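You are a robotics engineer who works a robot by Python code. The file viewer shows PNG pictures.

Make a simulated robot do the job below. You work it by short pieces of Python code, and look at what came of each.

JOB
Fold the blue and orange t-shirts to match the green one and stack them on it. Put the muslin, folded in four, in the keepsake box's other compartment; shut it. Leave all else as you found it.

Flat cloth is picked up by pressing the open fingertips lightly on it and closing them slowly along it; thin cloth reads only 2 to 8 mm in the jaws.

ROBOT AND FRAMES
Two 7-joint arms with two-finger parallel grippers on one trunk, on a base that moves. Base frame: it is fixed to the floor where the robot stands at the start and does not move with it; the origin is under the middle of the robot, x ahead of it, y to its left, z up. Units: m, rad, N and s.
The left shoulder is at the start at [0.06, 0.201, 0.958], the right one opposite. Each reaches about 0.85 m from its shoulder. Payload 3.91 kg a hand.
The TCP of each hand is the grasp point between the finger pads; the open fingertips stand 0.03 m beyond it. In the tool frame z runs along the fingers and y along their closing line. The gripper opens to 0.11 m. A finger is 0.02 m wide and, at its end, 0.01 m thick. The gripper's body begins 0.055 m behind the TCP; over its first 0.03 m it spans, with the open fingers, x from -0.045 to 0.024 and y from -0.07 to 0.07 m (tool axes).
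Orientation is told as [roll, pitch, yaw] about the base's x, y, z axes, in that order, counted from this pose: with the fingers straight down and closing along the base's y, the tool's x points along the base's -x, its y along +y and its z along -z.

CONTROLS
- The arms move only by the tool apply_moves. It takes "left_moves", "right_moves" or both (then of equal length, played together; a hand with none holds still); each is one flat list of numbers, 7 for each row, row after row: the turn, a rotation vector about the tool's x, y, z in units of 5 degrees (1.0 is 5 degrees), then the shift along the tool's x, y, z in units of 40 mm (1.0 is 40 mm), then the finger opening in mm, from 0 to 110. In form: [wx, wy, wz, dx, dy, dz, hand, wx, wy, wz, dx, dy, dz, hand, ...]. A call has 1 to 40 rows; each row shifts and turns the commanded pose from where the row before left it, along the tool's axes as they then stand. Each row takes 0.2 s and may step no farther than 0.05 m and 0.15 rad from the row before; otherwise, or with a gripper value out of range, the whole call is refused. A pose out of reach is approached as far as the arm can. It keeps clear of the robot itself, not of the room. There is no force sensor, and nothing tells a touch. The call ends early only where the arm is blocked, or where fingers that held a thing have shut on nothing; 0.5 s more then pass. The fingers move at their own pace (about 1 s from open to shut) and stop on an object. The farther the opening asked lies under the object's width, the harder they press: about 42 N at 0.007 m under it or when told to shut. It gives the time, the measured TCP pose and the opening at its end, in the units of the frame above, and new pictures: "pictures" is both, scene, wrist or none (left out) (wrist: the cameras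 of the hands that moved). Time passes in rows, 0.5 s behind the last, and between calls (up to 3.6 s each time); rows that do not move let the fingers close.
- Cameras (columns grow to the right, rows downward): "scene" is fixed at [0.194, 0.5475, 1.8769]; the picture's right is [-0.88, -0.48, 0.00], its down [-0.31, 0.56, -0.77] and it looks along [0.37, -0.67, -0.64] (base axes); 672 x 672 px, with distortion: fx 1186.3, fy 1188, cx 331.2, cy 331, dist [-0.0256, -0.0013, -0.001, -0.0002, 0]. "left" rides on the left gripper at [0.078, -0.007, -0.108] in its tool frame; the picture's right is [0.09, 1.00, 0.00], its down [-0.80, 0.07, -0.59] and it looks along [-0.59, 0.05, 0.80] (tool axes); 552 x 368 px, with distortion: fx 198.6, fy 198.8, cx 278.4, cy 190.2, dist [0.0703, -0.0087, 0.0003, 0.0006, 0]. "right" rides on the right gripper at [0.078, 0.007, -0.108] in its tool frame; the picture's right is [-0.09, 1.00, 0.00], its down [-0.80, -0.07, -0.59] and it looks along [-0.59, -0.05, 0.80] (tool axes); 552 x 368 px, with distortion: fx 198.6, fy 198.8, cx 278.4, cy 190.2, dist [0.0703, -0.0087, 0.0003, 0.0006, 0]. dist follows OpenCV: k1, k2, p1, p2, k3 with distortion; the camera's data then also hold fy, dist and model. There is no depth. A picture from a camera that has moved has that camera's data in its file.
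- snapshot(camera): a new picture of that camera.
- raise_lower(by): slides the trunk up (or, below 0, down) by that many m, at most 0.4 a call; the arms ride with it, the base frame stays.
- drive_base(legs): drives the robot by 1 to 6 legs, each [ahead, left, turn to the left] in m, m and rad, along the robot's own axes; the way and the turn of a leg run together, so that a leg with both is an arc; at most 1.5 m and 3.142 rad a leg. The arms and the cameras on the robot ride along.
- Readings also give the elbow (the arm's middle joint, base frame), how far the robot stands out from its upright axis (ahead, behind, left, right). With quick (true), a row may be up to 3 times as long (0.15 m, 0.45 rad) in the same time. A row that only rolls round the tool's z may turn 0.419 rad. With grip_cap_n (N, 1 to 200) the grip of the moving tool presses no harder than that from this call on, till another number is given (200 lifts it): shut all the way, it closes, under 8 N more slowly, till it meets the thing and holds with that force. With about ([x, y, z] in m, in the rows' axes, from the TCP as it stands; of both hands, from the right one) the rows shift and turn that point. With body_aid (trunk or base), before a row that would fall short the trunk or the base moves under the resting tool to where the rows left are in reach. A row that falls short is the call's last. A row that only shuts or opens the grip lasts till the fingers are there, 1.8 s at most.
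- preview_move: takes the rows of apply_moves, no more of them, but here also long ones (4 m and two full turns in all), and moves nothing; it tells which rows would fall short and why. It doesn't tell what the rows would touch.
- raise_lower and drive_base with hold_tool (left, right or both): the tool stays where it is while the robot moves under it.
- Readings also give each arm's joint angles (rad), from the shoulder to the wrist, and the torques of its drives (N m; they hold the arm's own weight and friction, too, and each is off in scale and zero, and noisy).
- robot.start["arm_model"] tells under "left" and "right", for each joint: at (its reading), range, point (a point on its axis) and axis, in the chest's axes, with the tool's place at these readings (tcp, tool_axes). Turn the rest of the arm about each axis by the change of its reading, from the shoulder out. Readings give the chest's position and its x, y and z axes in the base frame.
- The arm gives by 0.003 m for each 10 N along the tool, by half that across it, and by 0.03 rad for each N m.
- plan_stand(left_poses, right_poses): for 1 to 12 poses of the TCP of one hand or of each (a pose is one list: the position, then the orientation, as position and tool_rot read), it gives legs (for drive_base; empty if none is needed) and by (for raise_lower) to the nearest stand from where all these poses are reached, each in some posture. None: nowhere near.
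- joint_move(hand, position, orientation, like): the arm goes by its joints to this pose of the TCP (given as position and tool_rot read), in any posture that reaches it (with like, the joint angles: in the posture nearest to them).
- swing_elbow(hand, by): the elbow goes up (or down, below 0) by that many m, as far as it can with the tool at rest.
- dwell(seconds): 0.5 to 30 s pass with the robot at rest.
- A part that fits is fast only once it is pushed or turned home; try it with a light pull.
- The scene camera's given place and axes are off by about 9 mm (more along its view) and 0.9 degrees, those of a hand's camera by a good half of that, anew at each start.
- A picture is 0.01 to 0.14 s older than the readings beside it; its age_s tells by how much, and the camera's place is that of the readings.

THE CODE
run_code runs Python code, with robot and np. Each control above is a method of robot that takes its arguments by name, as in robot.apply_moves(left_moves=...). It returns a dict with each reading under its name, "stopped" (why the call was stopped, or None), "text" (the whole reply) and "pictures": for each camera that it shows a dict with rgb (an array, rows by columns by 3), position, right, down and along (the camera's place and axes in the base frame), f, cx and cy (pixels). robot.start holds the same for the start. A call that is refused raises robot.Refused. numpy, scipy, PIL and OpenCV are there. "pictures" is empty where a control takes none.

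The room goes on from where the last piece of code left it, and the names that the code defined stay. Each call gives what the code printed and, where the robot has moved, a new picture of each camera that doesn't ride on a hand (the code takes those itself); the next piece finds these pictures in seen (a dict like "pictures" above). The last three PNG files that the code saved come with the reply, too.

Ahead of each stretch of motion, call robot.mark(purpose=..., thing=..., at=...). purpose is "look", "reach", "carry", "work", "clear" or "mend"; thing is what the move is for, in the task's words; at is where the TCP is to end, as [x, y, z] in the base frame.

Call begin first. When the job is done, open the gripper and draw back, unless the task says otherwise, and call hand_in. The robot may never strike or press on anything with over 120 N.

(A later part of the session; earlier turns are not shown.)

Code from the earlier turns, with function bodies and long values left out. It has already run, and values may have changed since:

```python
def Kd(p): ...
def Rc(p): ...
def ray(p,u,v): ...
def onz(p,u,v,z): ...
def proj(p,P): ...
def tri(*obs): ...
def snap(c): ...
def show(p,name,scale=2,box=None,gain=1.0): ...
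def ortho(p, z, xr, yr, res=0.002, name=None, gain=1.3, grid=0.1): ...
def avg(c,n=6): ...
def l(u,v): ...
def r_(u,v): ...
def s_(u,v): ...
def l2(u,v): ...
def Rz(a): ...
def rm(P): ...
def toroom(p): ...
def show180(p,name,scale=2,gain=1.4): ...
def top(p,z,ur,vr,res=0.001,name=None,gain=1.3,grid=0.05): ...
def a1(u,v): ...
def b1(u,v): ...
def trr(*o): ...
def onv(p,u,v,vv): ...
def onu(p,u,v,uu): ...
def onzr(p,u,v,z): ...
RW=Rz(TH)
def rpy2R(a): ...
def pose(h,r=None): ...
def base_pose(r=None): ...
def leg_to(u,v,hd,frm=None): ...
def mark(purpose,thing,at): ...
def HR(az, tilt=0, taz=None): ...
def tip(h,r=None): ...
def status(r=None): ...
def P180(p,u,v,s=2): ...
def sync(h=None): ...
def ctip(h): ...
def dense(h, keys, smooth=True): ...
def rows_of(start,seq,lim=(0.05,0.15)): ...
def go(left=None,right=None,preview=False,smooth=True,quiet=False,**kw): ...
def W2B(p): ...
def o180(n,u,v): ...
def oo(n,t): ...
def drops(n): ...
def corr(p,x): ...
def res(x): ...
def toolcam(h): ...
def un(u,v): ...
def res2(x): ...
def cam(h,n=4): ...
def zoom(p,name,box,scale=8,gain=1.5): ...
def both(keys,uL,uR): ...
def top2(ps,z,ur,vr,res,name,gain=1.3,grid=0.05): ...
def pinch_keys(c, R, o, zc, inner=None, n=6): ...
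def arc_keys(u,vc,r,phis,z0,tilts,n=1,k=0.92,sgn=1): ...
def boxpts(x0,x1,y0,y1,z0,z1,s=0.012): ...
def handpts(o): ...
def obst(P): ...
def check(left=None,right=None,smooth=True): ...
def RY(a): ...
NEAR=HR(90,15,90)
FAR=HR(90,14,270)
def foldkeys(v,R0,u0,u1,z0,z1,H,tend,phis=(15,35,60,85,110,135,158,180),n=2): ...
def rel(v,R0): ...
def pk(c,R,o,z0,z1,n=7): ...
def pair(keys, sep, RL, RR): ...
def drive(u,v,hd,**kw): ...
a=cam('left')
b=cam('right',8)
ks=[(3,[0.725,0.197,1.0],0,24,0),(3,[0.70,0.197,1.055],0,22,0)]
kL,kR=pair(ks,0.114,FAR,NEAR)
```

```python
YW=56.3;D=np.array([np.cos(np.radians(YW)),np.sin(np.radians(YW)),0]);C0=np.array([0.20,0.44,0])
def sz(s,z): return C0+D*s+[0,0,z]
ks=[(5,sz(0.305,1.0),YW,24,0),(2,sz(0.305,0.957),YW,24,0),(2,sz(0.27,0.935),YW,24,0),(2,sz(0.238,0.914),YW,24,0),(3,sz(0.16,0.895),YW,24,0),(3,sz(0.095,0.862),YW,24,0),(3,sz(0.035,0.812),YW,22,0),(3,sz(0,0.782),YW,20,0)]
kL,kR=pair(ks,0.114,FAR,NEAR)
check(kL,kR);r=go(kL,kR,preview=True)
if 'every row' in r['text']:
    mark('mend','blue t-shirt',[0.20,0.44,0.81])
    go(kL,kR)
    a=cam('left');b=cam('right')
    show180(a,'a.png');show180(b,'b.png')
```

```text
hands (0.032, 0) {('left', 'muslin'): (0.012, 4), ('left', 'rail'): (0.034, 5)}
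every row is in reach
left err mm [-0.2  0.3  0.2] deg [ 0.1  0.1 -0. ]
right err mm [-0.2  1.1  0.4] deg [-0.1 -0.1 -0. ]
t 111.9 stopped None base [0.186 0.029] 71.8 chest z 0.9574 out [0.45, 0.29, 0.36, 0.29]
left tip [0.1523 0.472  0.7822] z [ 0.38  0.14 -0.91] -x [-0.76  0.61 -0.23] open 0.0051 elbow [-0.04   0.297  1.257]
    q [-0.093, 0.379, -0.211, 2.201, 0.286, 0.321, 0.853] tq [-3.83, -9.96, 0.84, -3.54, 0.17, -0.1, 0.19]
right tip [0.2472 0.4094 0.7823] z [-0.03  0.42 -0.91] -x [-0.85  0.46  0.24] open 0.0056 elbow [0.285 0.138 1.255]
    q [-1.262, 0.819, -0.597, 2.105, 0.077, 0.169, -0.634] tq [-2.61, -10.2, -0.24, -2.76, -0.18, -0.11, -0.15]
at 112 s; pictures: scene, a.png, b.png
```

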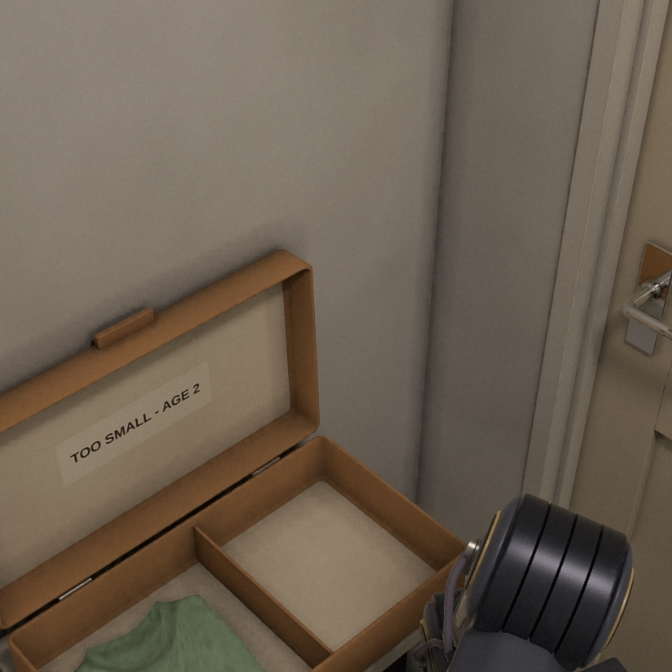

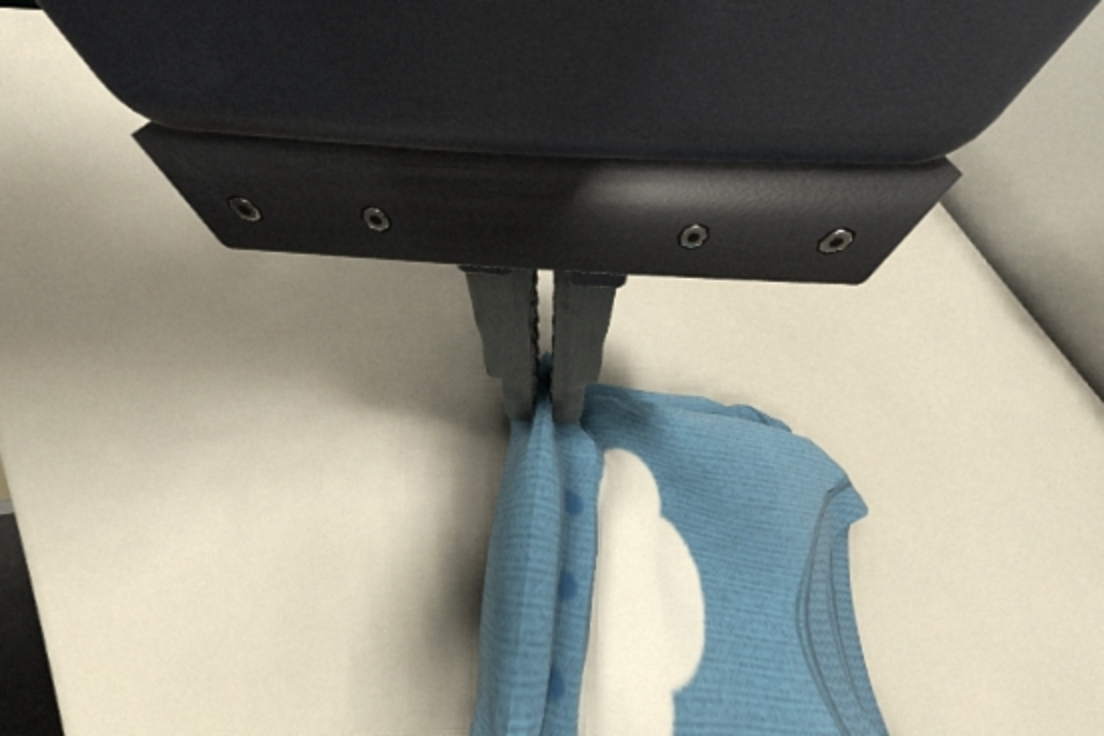

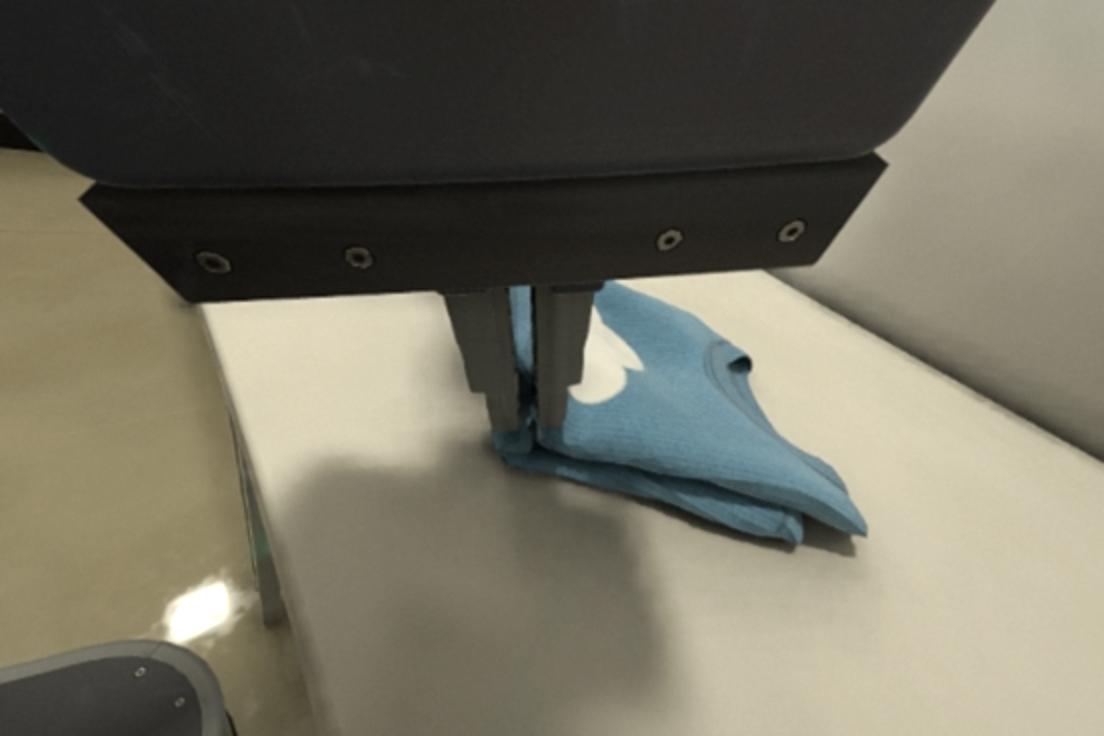

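```python
ks=[(3,sz(-0.002,0.784),YW,18,30),(2,sz(-0.010,0.805),YW,14,40),(4,sz(0.02,0.875),YW,0,44)]
kL,kR=pair(ks,0.114,FAR,NEAR)
mark('mend','blue t-shirt',[0.21,0.456,0.905])
go(kL,kR)
a=cam('left');b=cam('right')
def local(p,C,yaw):
    # camera seen from a frame with origin C (xy) and x along yaw, fed to top()
    q=dict(p);M=RW@Rz(-np.radians(yaw))@RW.T
    q['position']=M@(np.array(p['position'])-RW@np.array([C[0],C[1],0]))
    for k in ['right','down','along']: q[k]=M@np.array(p[k])
    return q
top2([local(a,C0,YW),local(b,C0,YW)],0.778,(-0.08,0.27),(-0.15,0.15),0.0005,'a.png',1.4)
show180(b,'b.png')
```

```text
left err mm [ 0.  -0.4 -0.2] deg [ 0.   0.1 -0.1]
right err mm [-0.8 -0.4  0.6] deg [ 0.2 -0.1 -0.1]
t 114.3 stopped None base [0.186 0.029] 71.8 chest z 0.9573 out [0.5, 0.29, 0.32, 0.3]
left tip [0.1637 0.4879 0.8748] z [ 0.2  -0.13 -0.97] -x [-0.81  0.54 -0.24] open 0.0438 elbow [-0.004  0.281  1.268]
    q [-0.408, 0.401, -0.407, 1.775, 0.047, 1.061, 1.312] tq [-4.59, -10.82, 0.94, -4.81, 0.26, -0.04, 0.08]
right tip [0.2578 0.4247 0.8756] z [-0.21  0.15 -0.97] -x [-0.8   0.54  0.26] open 0.0436 elbow [0.387 0.14  1.275]
    q [-0.948, 0.583, -0.417, 1.805, 0.143, 0.791, -0.817] tq [-3.03, -9.48, 1.34, -5.34, 0.09, -0.13, -0.08]
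at 114 s; pictures: scene, a.png, b.png
```

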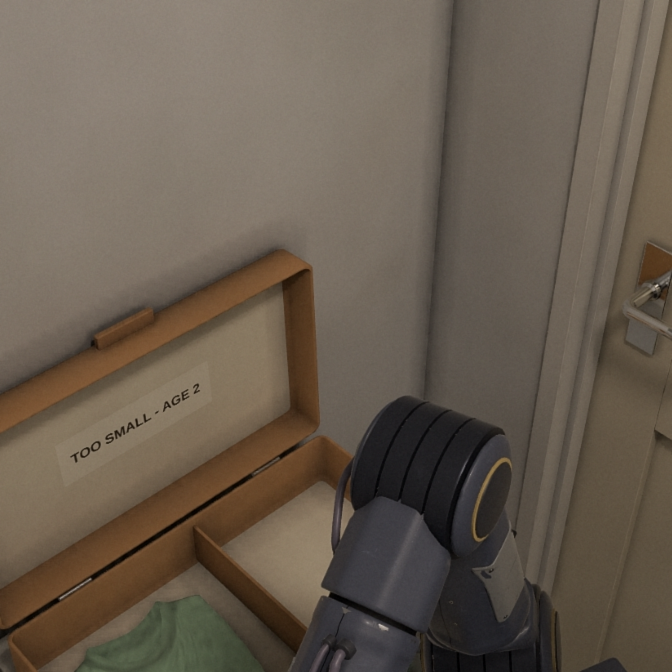

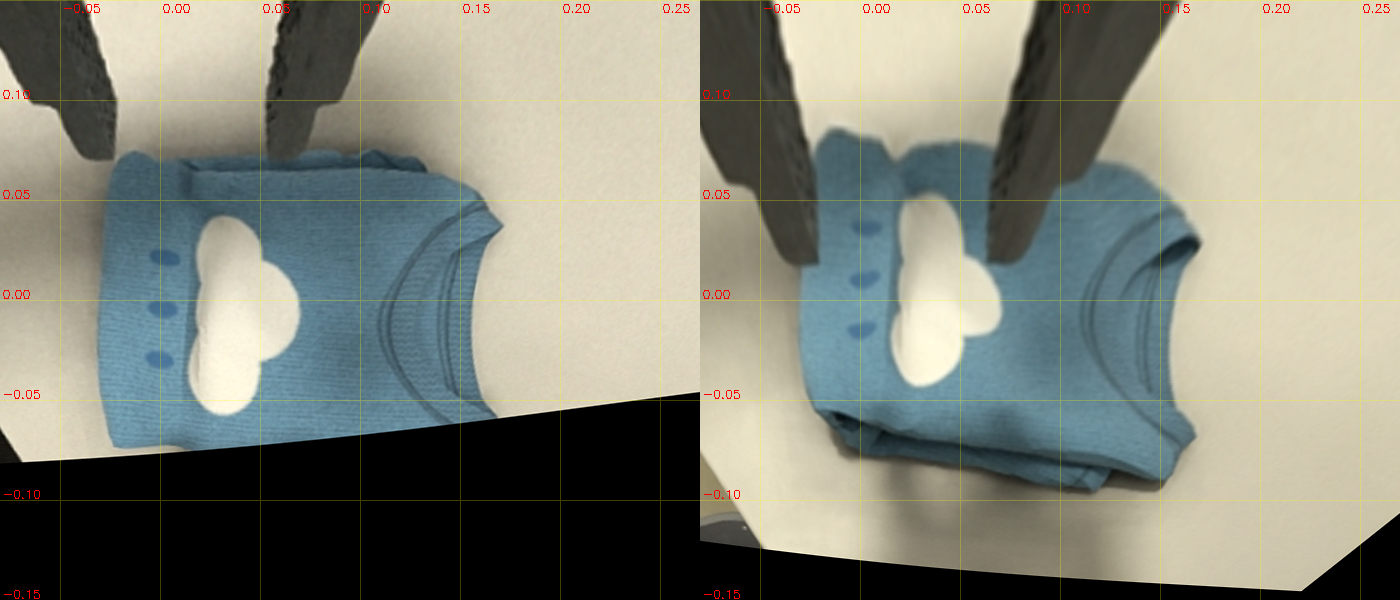

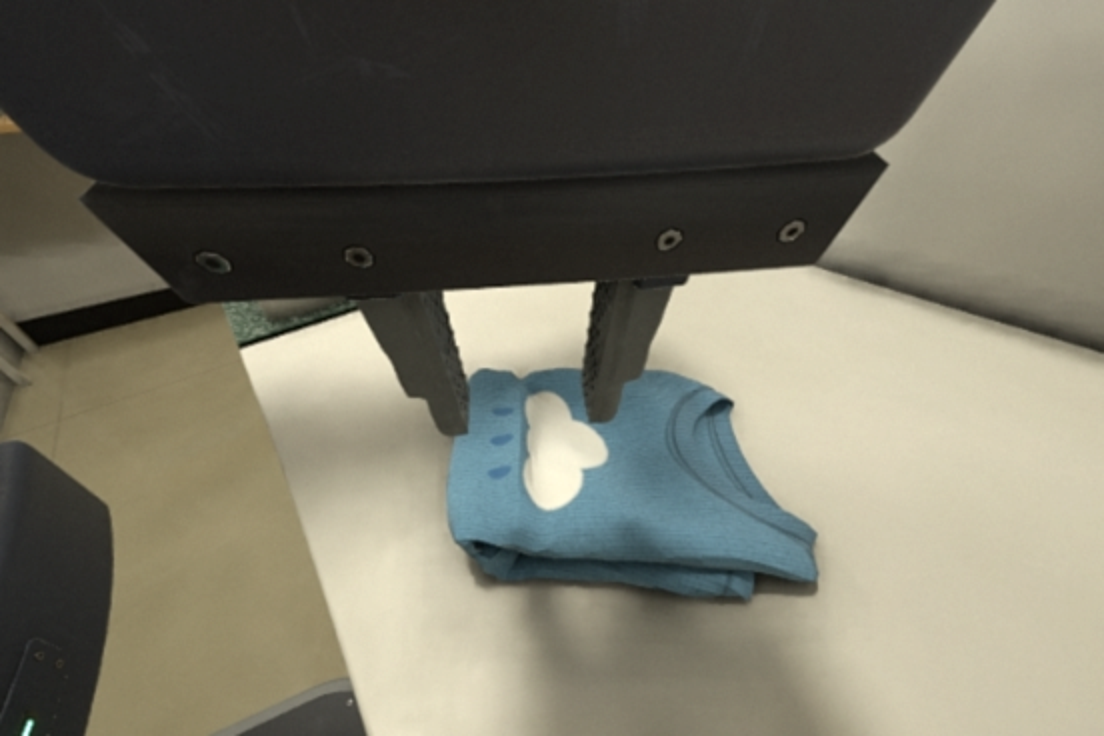

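```python
mark('mend','blue t-shirt',[0.193,0.429,0.797])
ks=[(3,sz(-0.012,0.815),YW,5,44),(4,sz(-0.013,0.7655),YW,5,44),(1,sz(-0.013,0.7655),YW,5,44),(7,sz(-0.013,0.7662),YW,5,6),(1,sz(-0.013,0.7662),YW,5,0),(2,sz(-0.013,0.7662),YW,5,0)]
kL,kR=pair(ks,0.112,FAR,NEAR)
go(kL,kR)
a=cam('left');b=cam('right')
show180(a,'a.png');show180(b,'b.png')
```

```text
left err mm [0.3 1.  1.4] deg [ 0.3 -0.  -0. ]
right err mm [-0.3  0.9  2. ] deg [ 0.3  0.  -0.2]
t 124.7 stopped None base [0.186 0.029] 71.8 chest z 0.9581 out [0.46, 0.29, 0.32, 0.3]
left tip [0.1465 0.4614 0.7676] z [ 0.25 -0.06 -0.97] -x [-0.8   0.56 -0.24] open 0.0085 elbow [1.000e-03 3.170e-01 1.251e+00]
    q [-0.25, 0.501, -0.361, 2.054, 0.141, 0.592, 1.1] tq [-3.5, -8.97, 0.6, -2.03, 0.04, 0.2, 0.04]
right tip [0.2391 0.3991 0.7683] z [-0.17  0.22 -0.96] -x [-0.81  0.52  0.26] open 0.0078 elbow [0.344 0.182 1.252]
    q [-0.958, 0.773, -0.365, 2.019, 0.185, 0.34, -0.812] tq [-3.2, -8.57, 0.95, -2.24, -0.02, 0.01, -0.04]
at 125 s; pictures: scene, a.png, b.png
```

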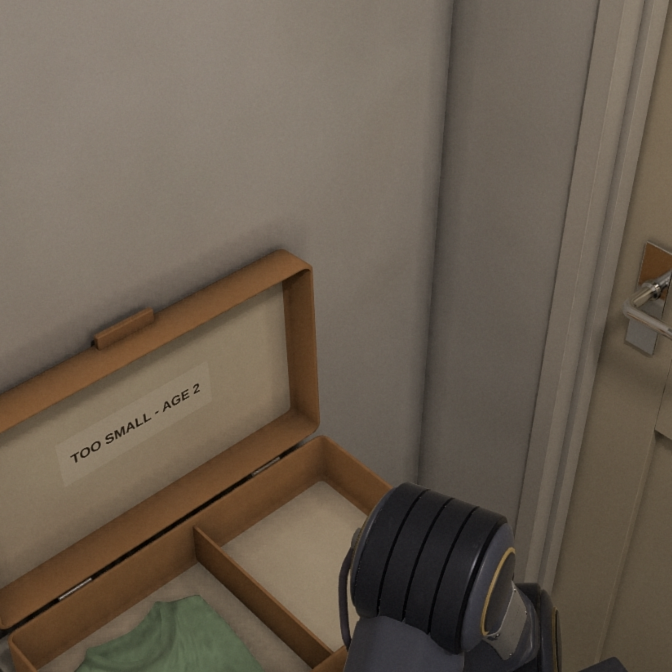

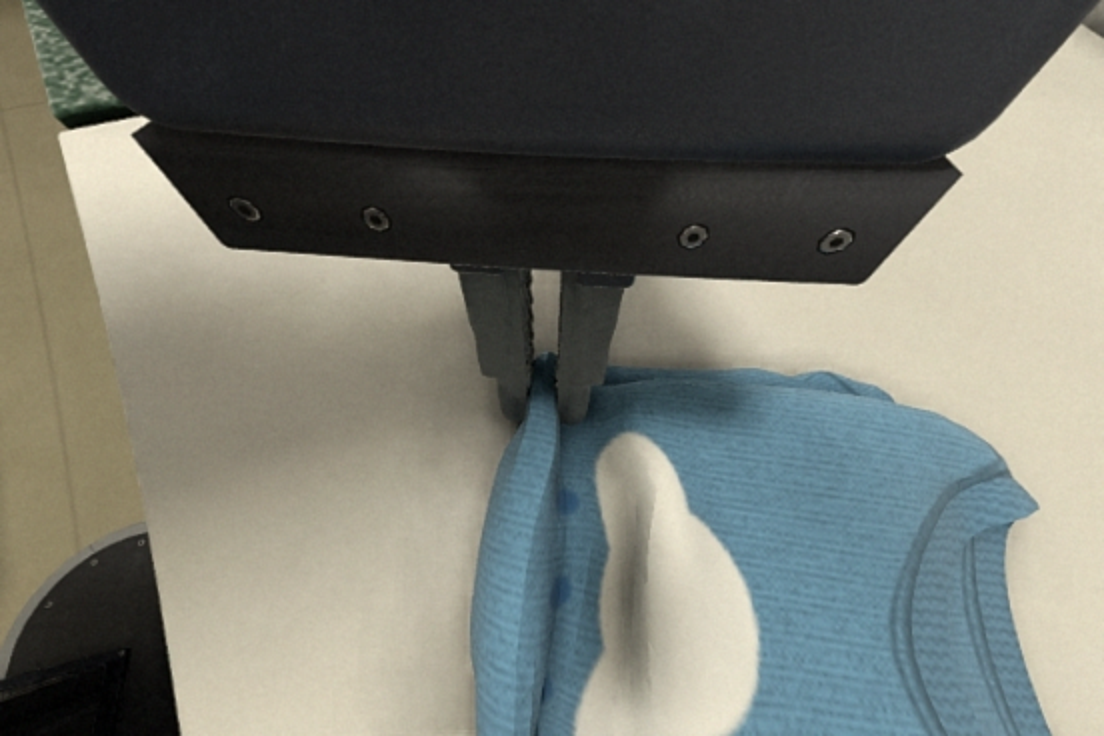

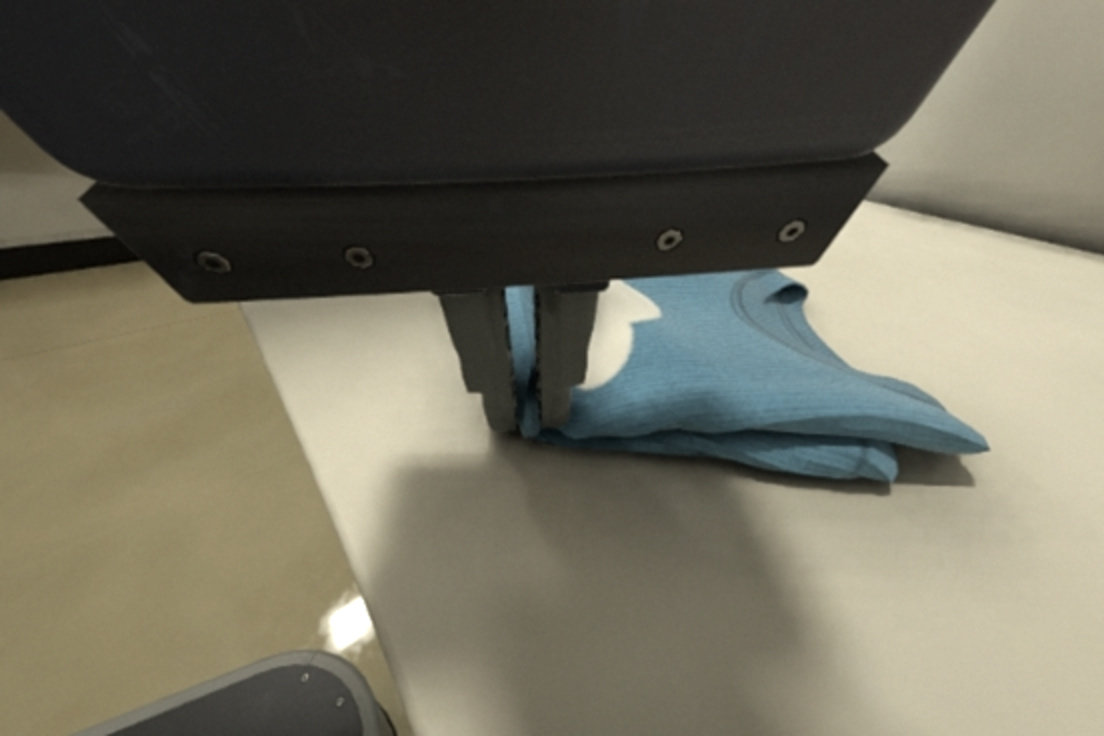

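```python
mark('carry','blue t-shirt',[0.30,0.55,1.08])
ks=[(2,sz(-0.008,0.797),YW,6,0),(3,sz(0.025,0.875),YW,10,0),(3,sz(0.085,0.965),YW,16,0),(3,sz(0.13,1.05),YW,22,0)]
kL,kR=pair(ks,0.113,FAR,NEAR)
go(kL,kR)
a=cam('left');b=cam('right')
show180(a,'a.png');show180(b,'b.png')
```

```text
left err mm [ 0.   0.5 -0.8] deg [ 0.   0.1 -0.1]
right err mm [-0.1 -0.2  0. ] deg [ 0.1 -0.   0.1]
t 127.6 stopped None base [0.186 0.029] 71.8 chest z 0.9579 out [0.57, 0.29, 0.32, 0.29]
left tip [0.2251 0.58   1.0492] z [ 0.4   0.17 -0.9 ] -x [-0.76  0.61 -0.22] open 0.0072 elbow [-0.013  0.262  1.275]
    q [-0.475, 0.339, -0.342, 1.347, 0.07, 1.187, 1.349] tq [-4.14, -11.24, 1.46, -6.31, 0.38, -0.52, 0.0]
right tip [0.319  0.5166 1.0501] z [-0.02  0.45 -0.89] -x [-0.86  0.45  0.24] open 0.0072 elbow [0.38  0.104 1.286]
    q [-1.119, 0.517, -0.654, 1.401, -0.079, 1.033, -0.826] tq [-4.12, -9.05, 0.26, -6.47, -0.34, -0.61, -0.01]
at 128 s; pictures: scene, a.png, b.png
```

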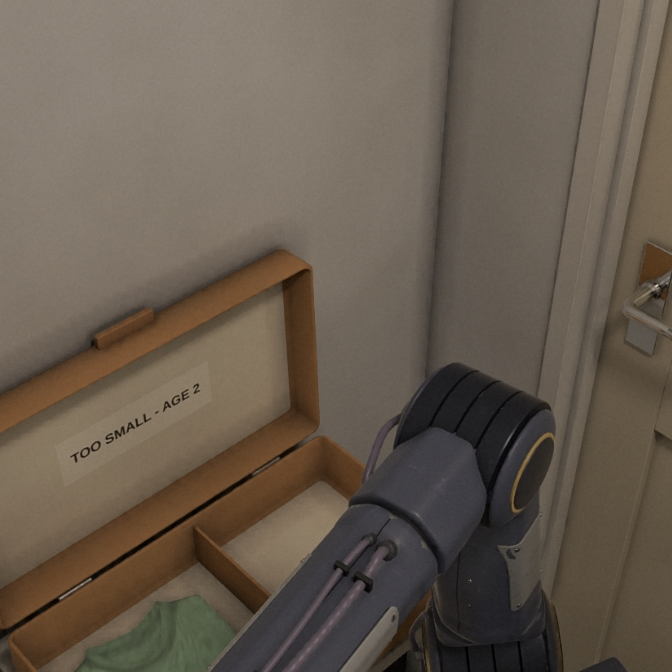

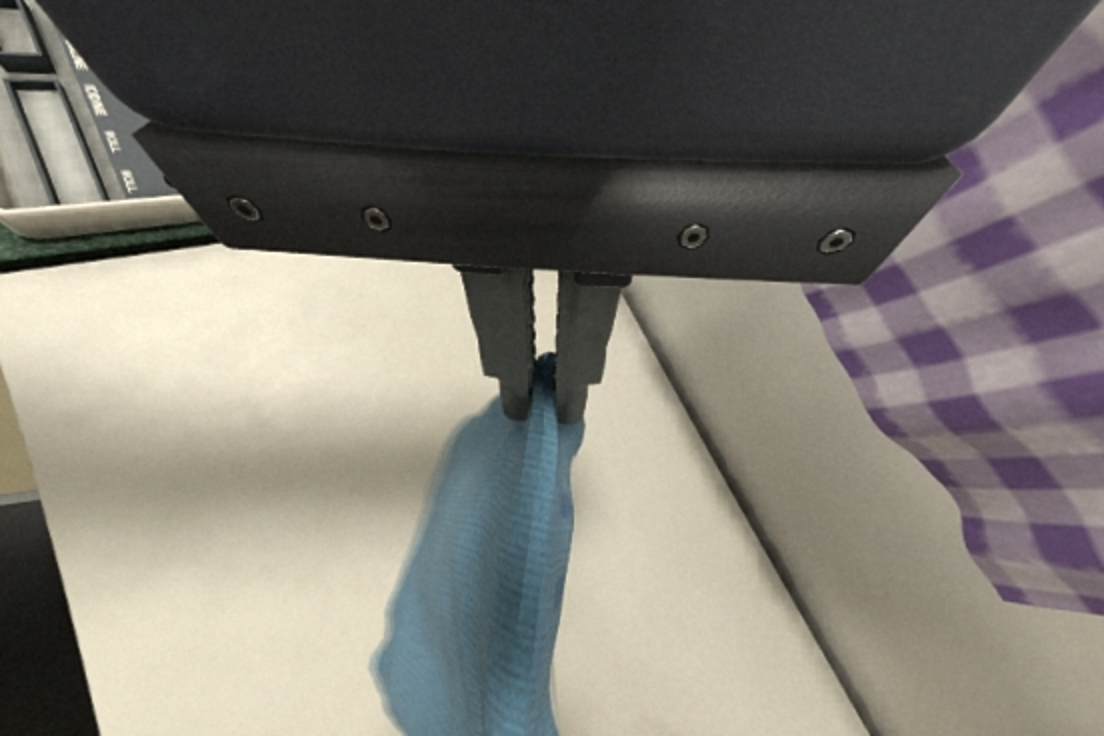

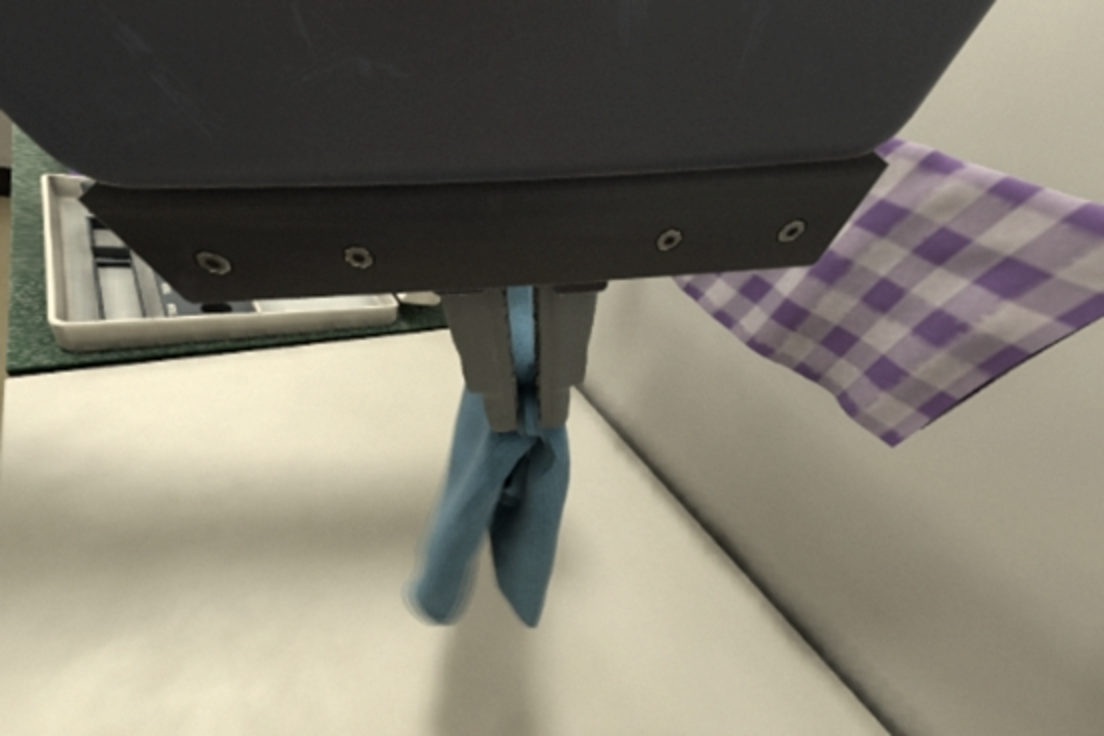

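```python
mark('carry','blue t-shirt',[0.67,0.22,1.08])
drive(0.19,0.02,15.5)
a=cam('left');b=cam('right')
show180(a,'a.png');show180(b,'b.png')
```

```text
t 130.9 stopped None base [0.189 0.017] 15.7 chest z 0.9579 out [0.57, 0.29, 0.33, 0.29]
left tip [0.6695 0.2934 1.0492] z [ 0.36 -0.24 -0.9 ] -x [ 0.09  0.97 -0.22] open 0.0072 elbow [0.272 0.314 1.275]
    q [-0.475, 0.339, -0.342, 1.349, 0.07, 1.185, 1.351] tq [-4.0, -10.59, 1.6, -6.49, 0.46, -0.42, -0.04]
right tip [0.6693 0.1806 1.05  ] z [ 0.36  0.26 -0.89] -x [-0.1   0.97  0.24] open 0.007 elbow [ 0.361 -0.1    1.286]
    q [-1.121, 0.517, -0.654, 1.401, -0.08, 1.033, -0.826] tq [-3.61, -8.45, 0.38, -6.93, -0.27, -0.44, 0.02]
at 131 s; pictures: scene, a.png, b.png
```

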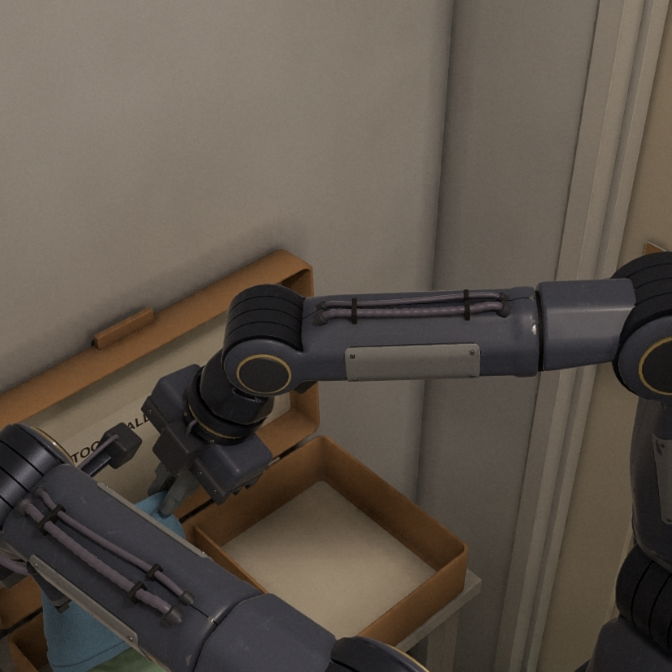

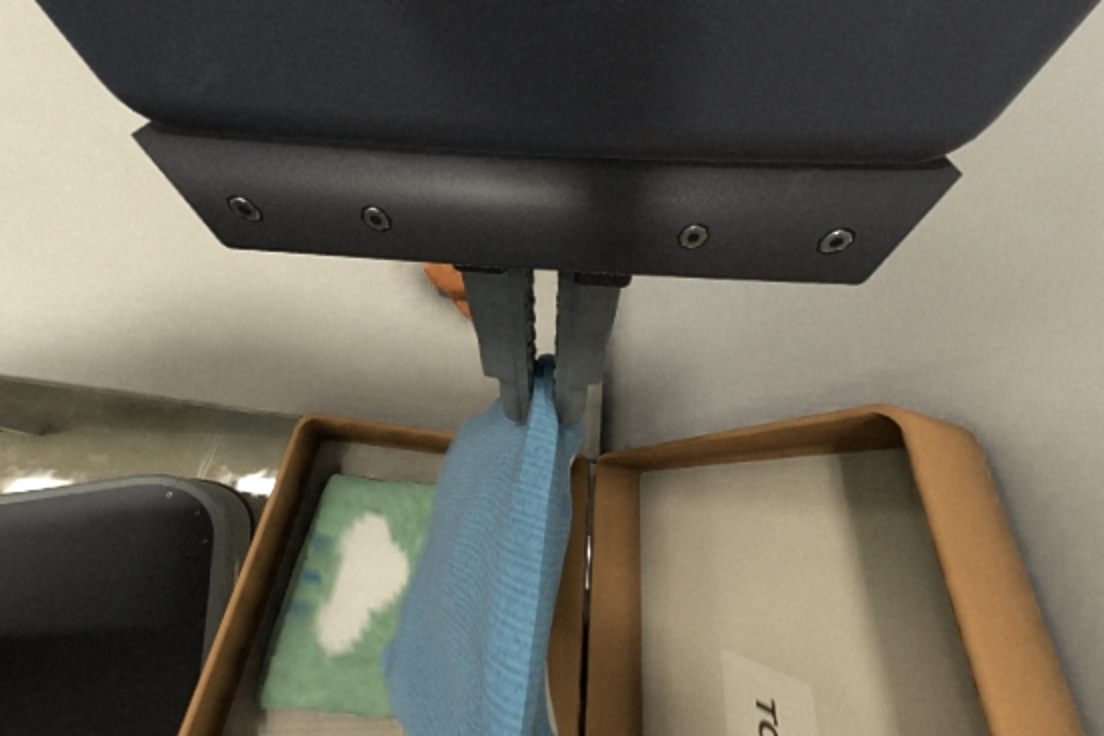

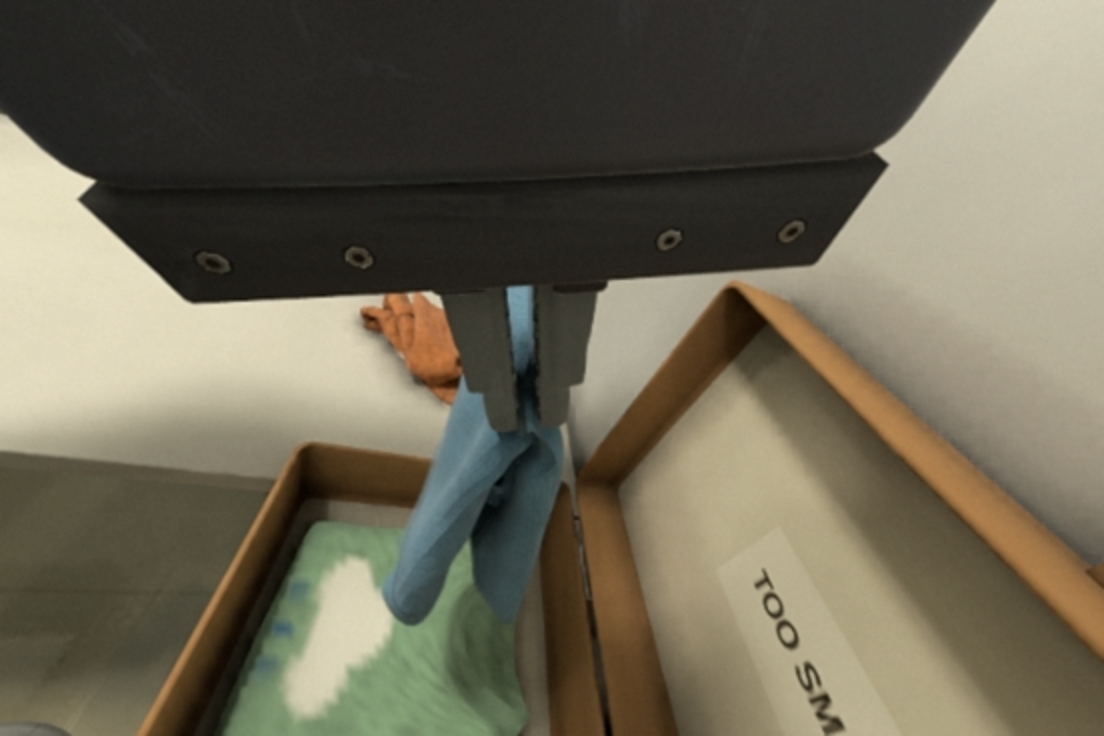

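```python
b=cam('right',1);a=cam('left',1)
zoom(b,'b.png',(340,380,640,660),6,2.0)
for vv in [0.155,0.162,0.17]: print('hem',onv(*P180(b,410,622),vv),'shoulder',onv(*P180(b,510,620),vv))
print('hem tri',trr(P180(b,384,592),P180(a,382,668)))
print('lid top corner',trr(P180(b,731,285),P180(a,880,406)))
```

```text
hem [0.654 0.155 0.918] shoulder [0.704 0.155 0.924]
hem [0.656 0.162 0.898] shoulder [0.71  0.162 0.905]
hem [0.659 0.17  0.875] shoulder [0.718 0.17  0.883]
hem tri (array([0.641, 0.173, 0.904]), [0.0013, 0.0013])
lid top corner (array([0.817, 0.312, 1.079]), [0.0025, 0.0025])
at 133 s; pictures: b.png
```

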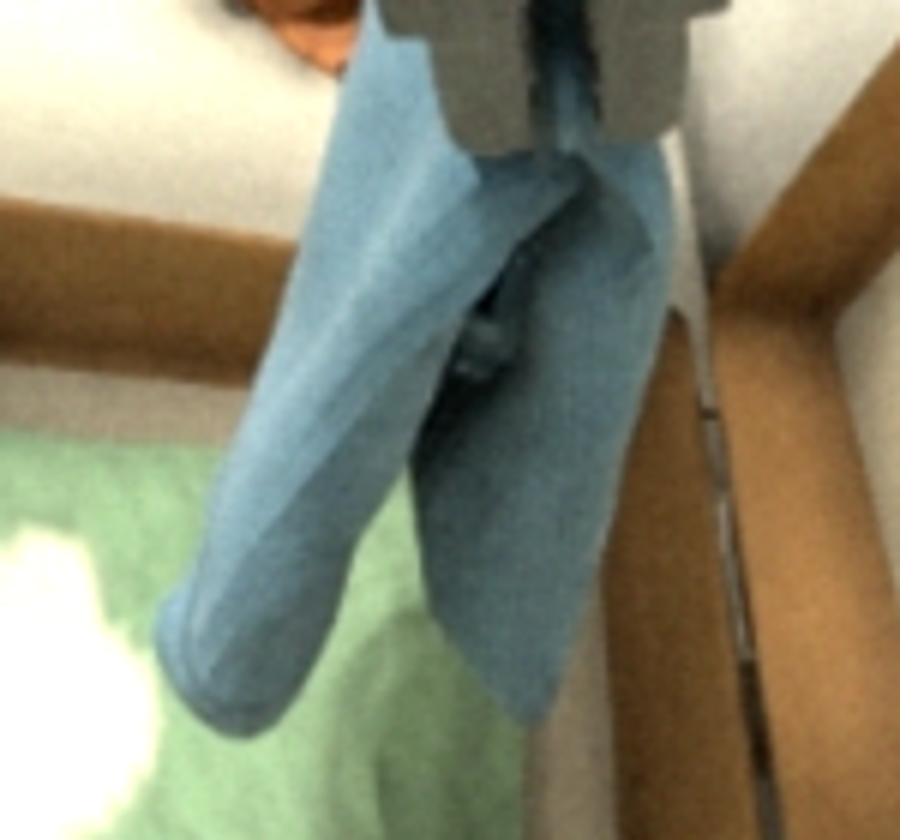

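```python
V0=0.197
ks=[(4,[0.728,V0,1.025],0,24,0),(2,[0.743,V0,0.987],0,25,0),(2,[0.762,V0,0.963],0,25,0),(2,[0.761,V0,0.948],0,25,0),(2,[0.73,V0,0.935],0,25,0),(2,[0.695,V0,0.912],0,25,0),(3,[0.648,V0,0.872],0,22,0)]
kL,kR=pair(ks,0.113,FAR,NEAR)
check(kL,kR)
mark('carry','blue t-shirt',[0.59,0.197,0.84])
go(kL,kR)
a=cam('left',2);b=cam('right',2)
show180(a,'a.png');show180(b,'b.png')
```

```text
hands (0.031, 0) {('left', 'lid'): (0.016, 7), ('right', 'lid'): (0.016, 7)}
left err mm [-0.1 -0.6  0.2] deg [ 0.  -0.3  0.2]
right err mm [-0.3 -0.5 -0.2] deg [ 0.1 -0.1  0.2]
t 136.8 stopped None base [0.189 0.017] 15.7 chest z 0.9581 out [0.54, 0.29, 0.31, 0.3]
left tip [0.6481 0.253  0.8723] z [ 0.37 -0.24 -0.9 ] -x [ 0.09  0.97 -0.22] open 0.0072 elbow [0.306 0.314 1.265]
    q [-0.401, 0.438, -0.295, 1.833, 0.147, 0.599, 1.243] tq [-4.39, -11.68, 1.34, -5.47, 0.22, -0.27, 0.03]
right tip [0.6477 0.1401 0.8719] z [ 0.36  0.26 -0.89] -x [-0.1   0.97  0.24] open 0.007 elbow [ 0.375 -0.08   1.278]
    q [-1.052, 0.586, -0.653, 1.923, -0.045, 0.431, -0.853] tq [-3.17, -8.88, 0.45, -5.52, -0.05, -0.47, -0.07]
at 137 s; pictures: scene, a.png, b.png
```

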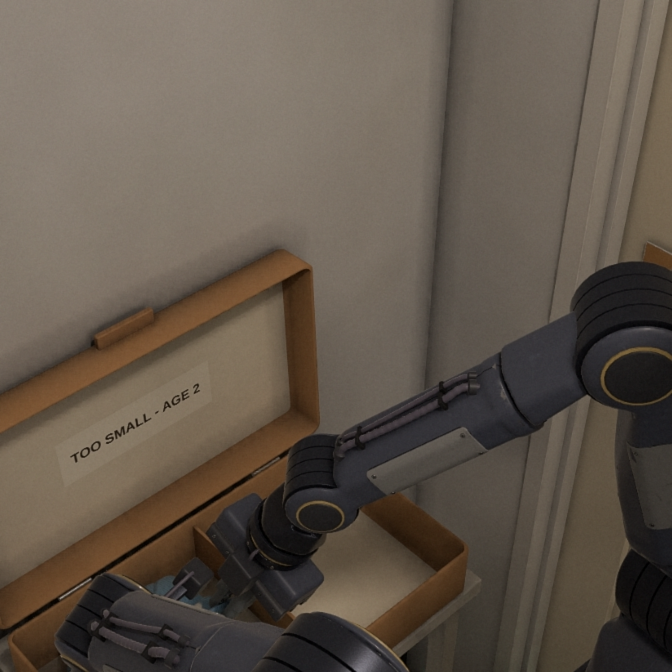

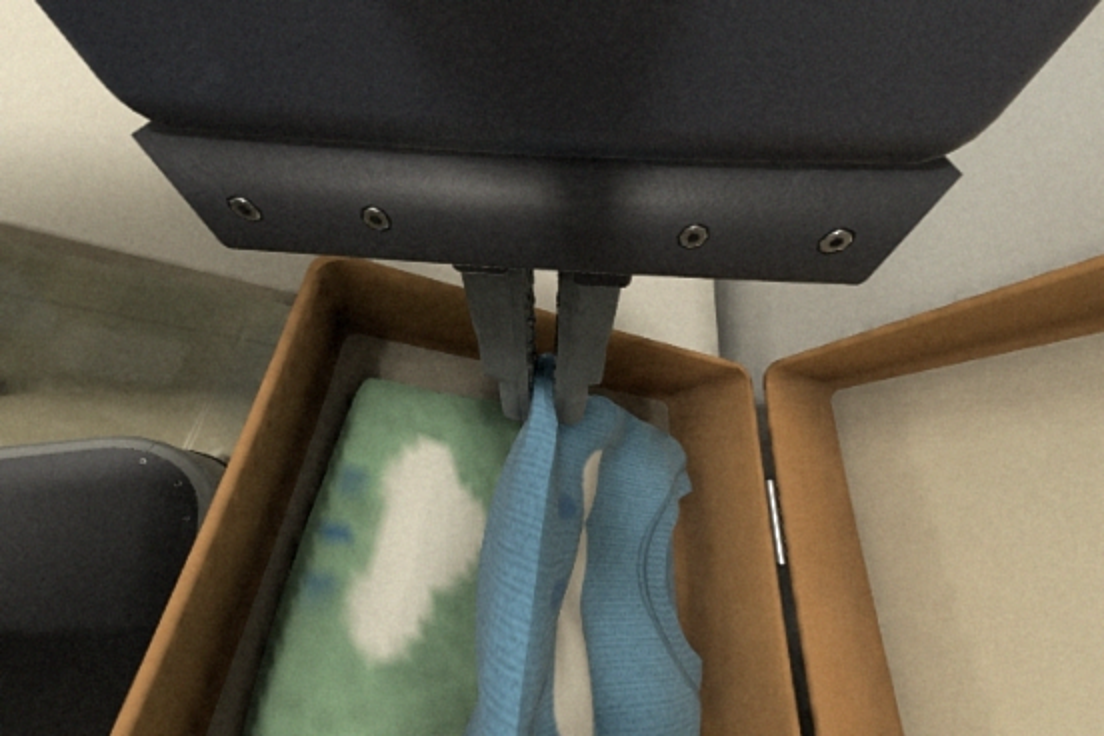

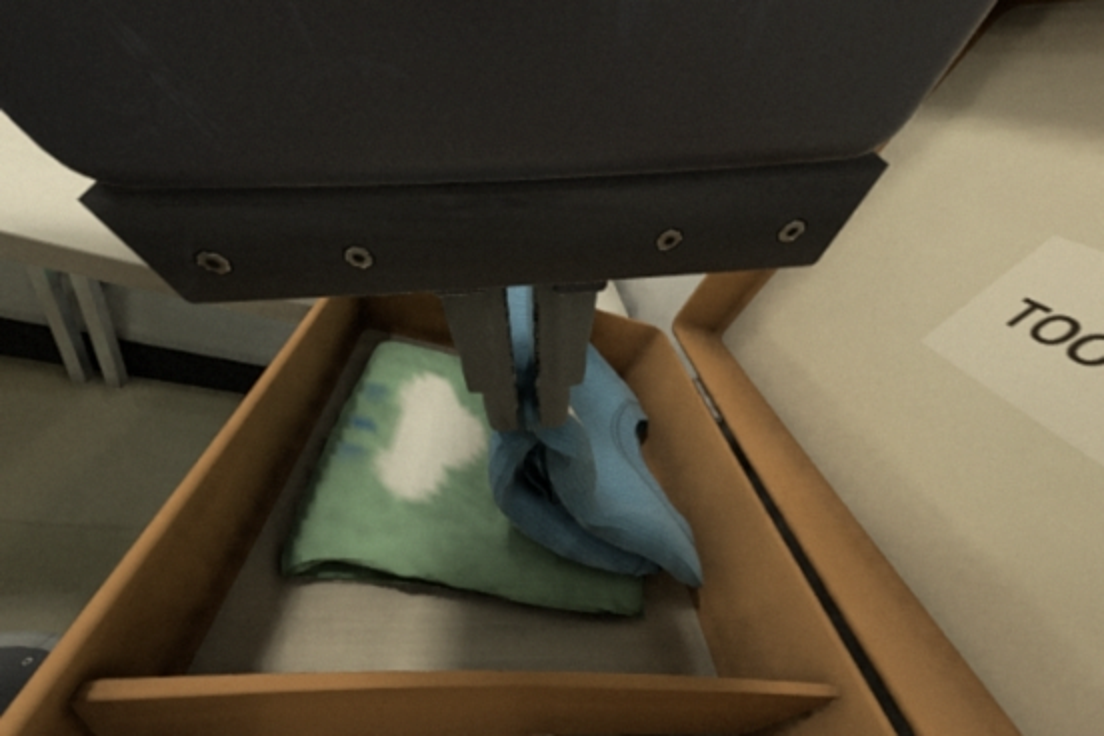

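```python
ks=[(3,[0.612,V0,0.842],0,16,0),(3,[0.592,V0,0.820],0,8,0),(2,[0.589,V0,0.809],0,5,0)]
kL,kR=pair(ks,0.113,FAR,NEAR)
check(kL,kR)
go(kL,kR)
a=cam('left',2);b=cam('right',2)
show180(a,'a.png');show180(b,'b.png')
```

```text
hands (0.031, 0) {('left', 'boxF'): (0.014, 7), ('left', 'boxL'): (0.031, 7), ('right', 'boxF'): (0.014, 7)}
left err mm [ 0.3 -0.4 -0.2] deg [-0.   0.1  0.1]
right err mm [-0.5 -0.4  0.2] deg [-0.1  0.2  0. ]
t 139.0 stopped None base [0.189 0.017] 15.7 chest z 0.9581 out [0.51, 0.29, 0.29, 0.3]
left tip [0.5893 0.2531 0.8088] z [ 0.08 -0.24 -0.97] -x [ 0.02  0.97 -0.24] open 0.007 elbow [0.342 0.307 1.252]
    q [-0.389, 0.553, -0.339, 1.85, 0.12, 0.759, 1.297] tq [-5.06, -12.44, 0.82, -4.35, 0.18, 0.07, 0.06]
right tip [0.5883 0.1401 0.8092] z [ 0.08  0.26 -0.96] -x [-0.02  0.97  0.26] open 0.0069 elbow [ 0.423 -0.078  1.263]
    q [-0.815, 0.639, -0.405, 1.951, 0.129, 0.518, -0.951] tq [-4.04, -10.21, 1.04, -3.9, -0.02, -0.29, -0.01]
at 139 s; pictures: scene, a.png, b.png
```

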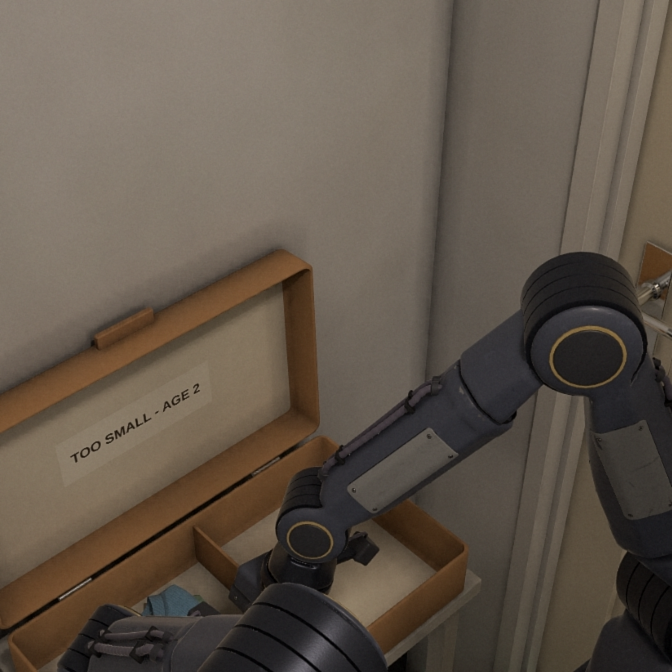

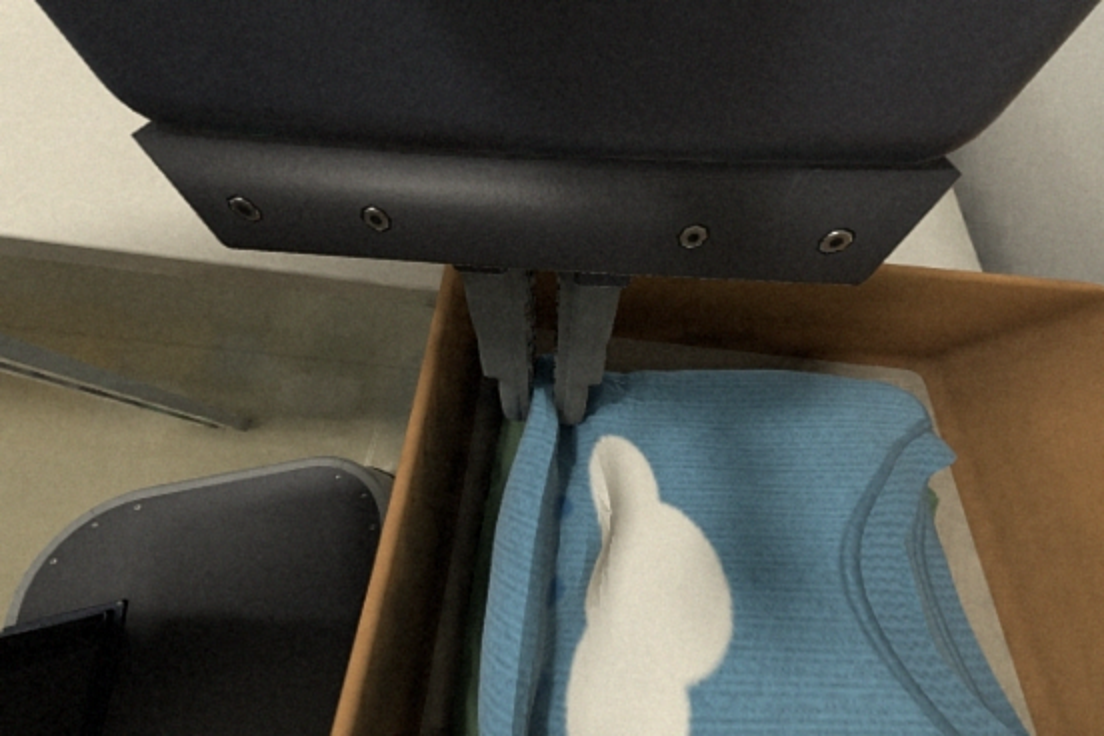

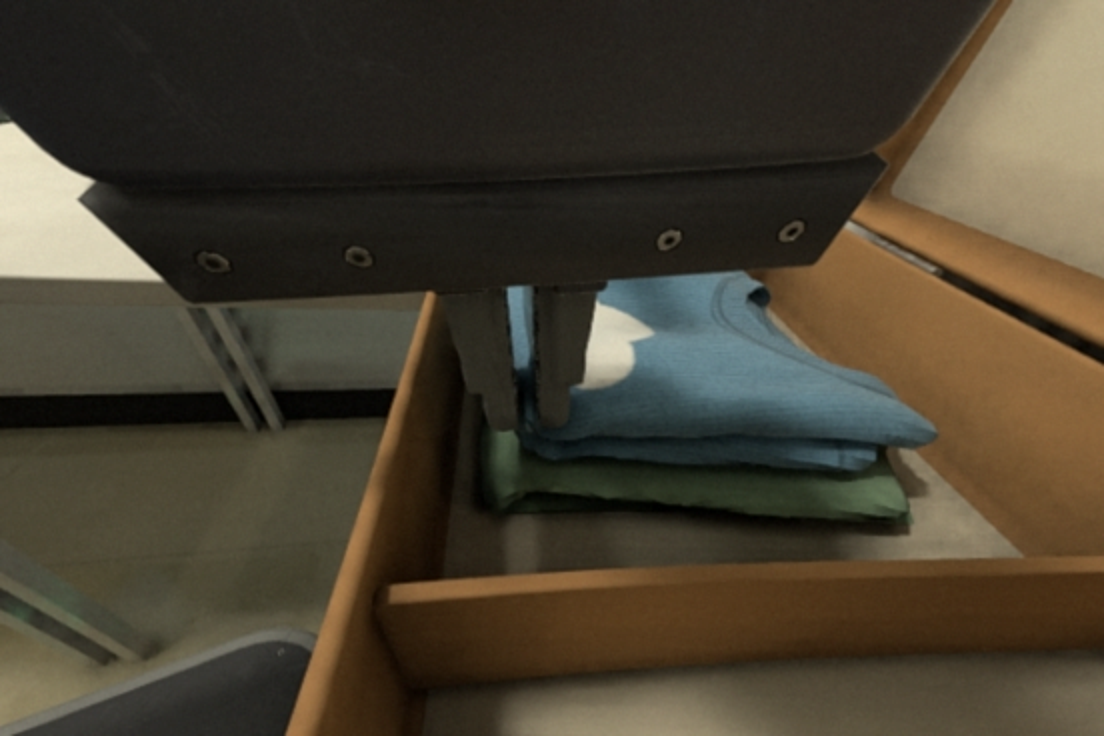

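```python
mark('clear','blue t-shirt',[0.60,0.197,1.0])
ks=[(3,[0.589,V0,0.809],0,5,20),(2,[0.585,V0,0.828],0,4,20),(2,[0.583,V0,0.865],0,2,24)]
kL,kR=pair(ks,0.113,FAR,NEAR)
kL+=[(6,[0.60,0.31,1.02],HR(75,5,75),70)];kR+=[(6,[0.64,0.12,1.02],HR(70,5,70),70)]
check(kL,kR)
go(kL,kR)
a=cam('left');b=cam('right')
show180(b,'b.png')
top2([a,b],0.805,(0.5,0.85),(0.0,0.36),0.0005,'a.png',1.5)
```

```text
hands (0.012, 9) {('left', 'boxF'): (0.004, 3), ('left', 'boxL'): (0.031, 2), ('right', 'boxF'): (0.004, 3)}
left err mm [-0.3 -0.2  0.3] deg [-0.2 -0.1  0.1]
right err mm [-0.1 -1.2  0.7] deg [-0.2  0.1 -0.1]
t 143.1 stopped None base [0.189 0.017] 15.7 chest z 0.9579 out [0.53, 0.29, 0.3, 0.3]
left tip [0.5997 0.3097 1.0203] z [ 0.02  0.08 -1.  ] -x [0.26 0.96 0.08] open 0.0701 elbow [0.281 0.291 1.278]
    q [-0.639, 0.386, -0.401, 1.379, -0.274, 1.473, 1.325] tq [-4.48, -9.65, 1.15, -5.93, 0.02, -0.13, 0.08]
right tip [0.6399 0.1187 1.0207] z [ 0.03  0.08 -1.  ] -x [0.34 0.94 0.08] open 0.0699 elbow [ 0.387 -0.095  1.279]
    q [-0.967, 0.55, -0.62, 1.321, 0.031, 1.424, -0.55] tq [-4.2, -10.02, 0.69, -5.9, -0.08, -0.16, -0.07]
at 143 s; pictures: scene, b.png, a.png
```

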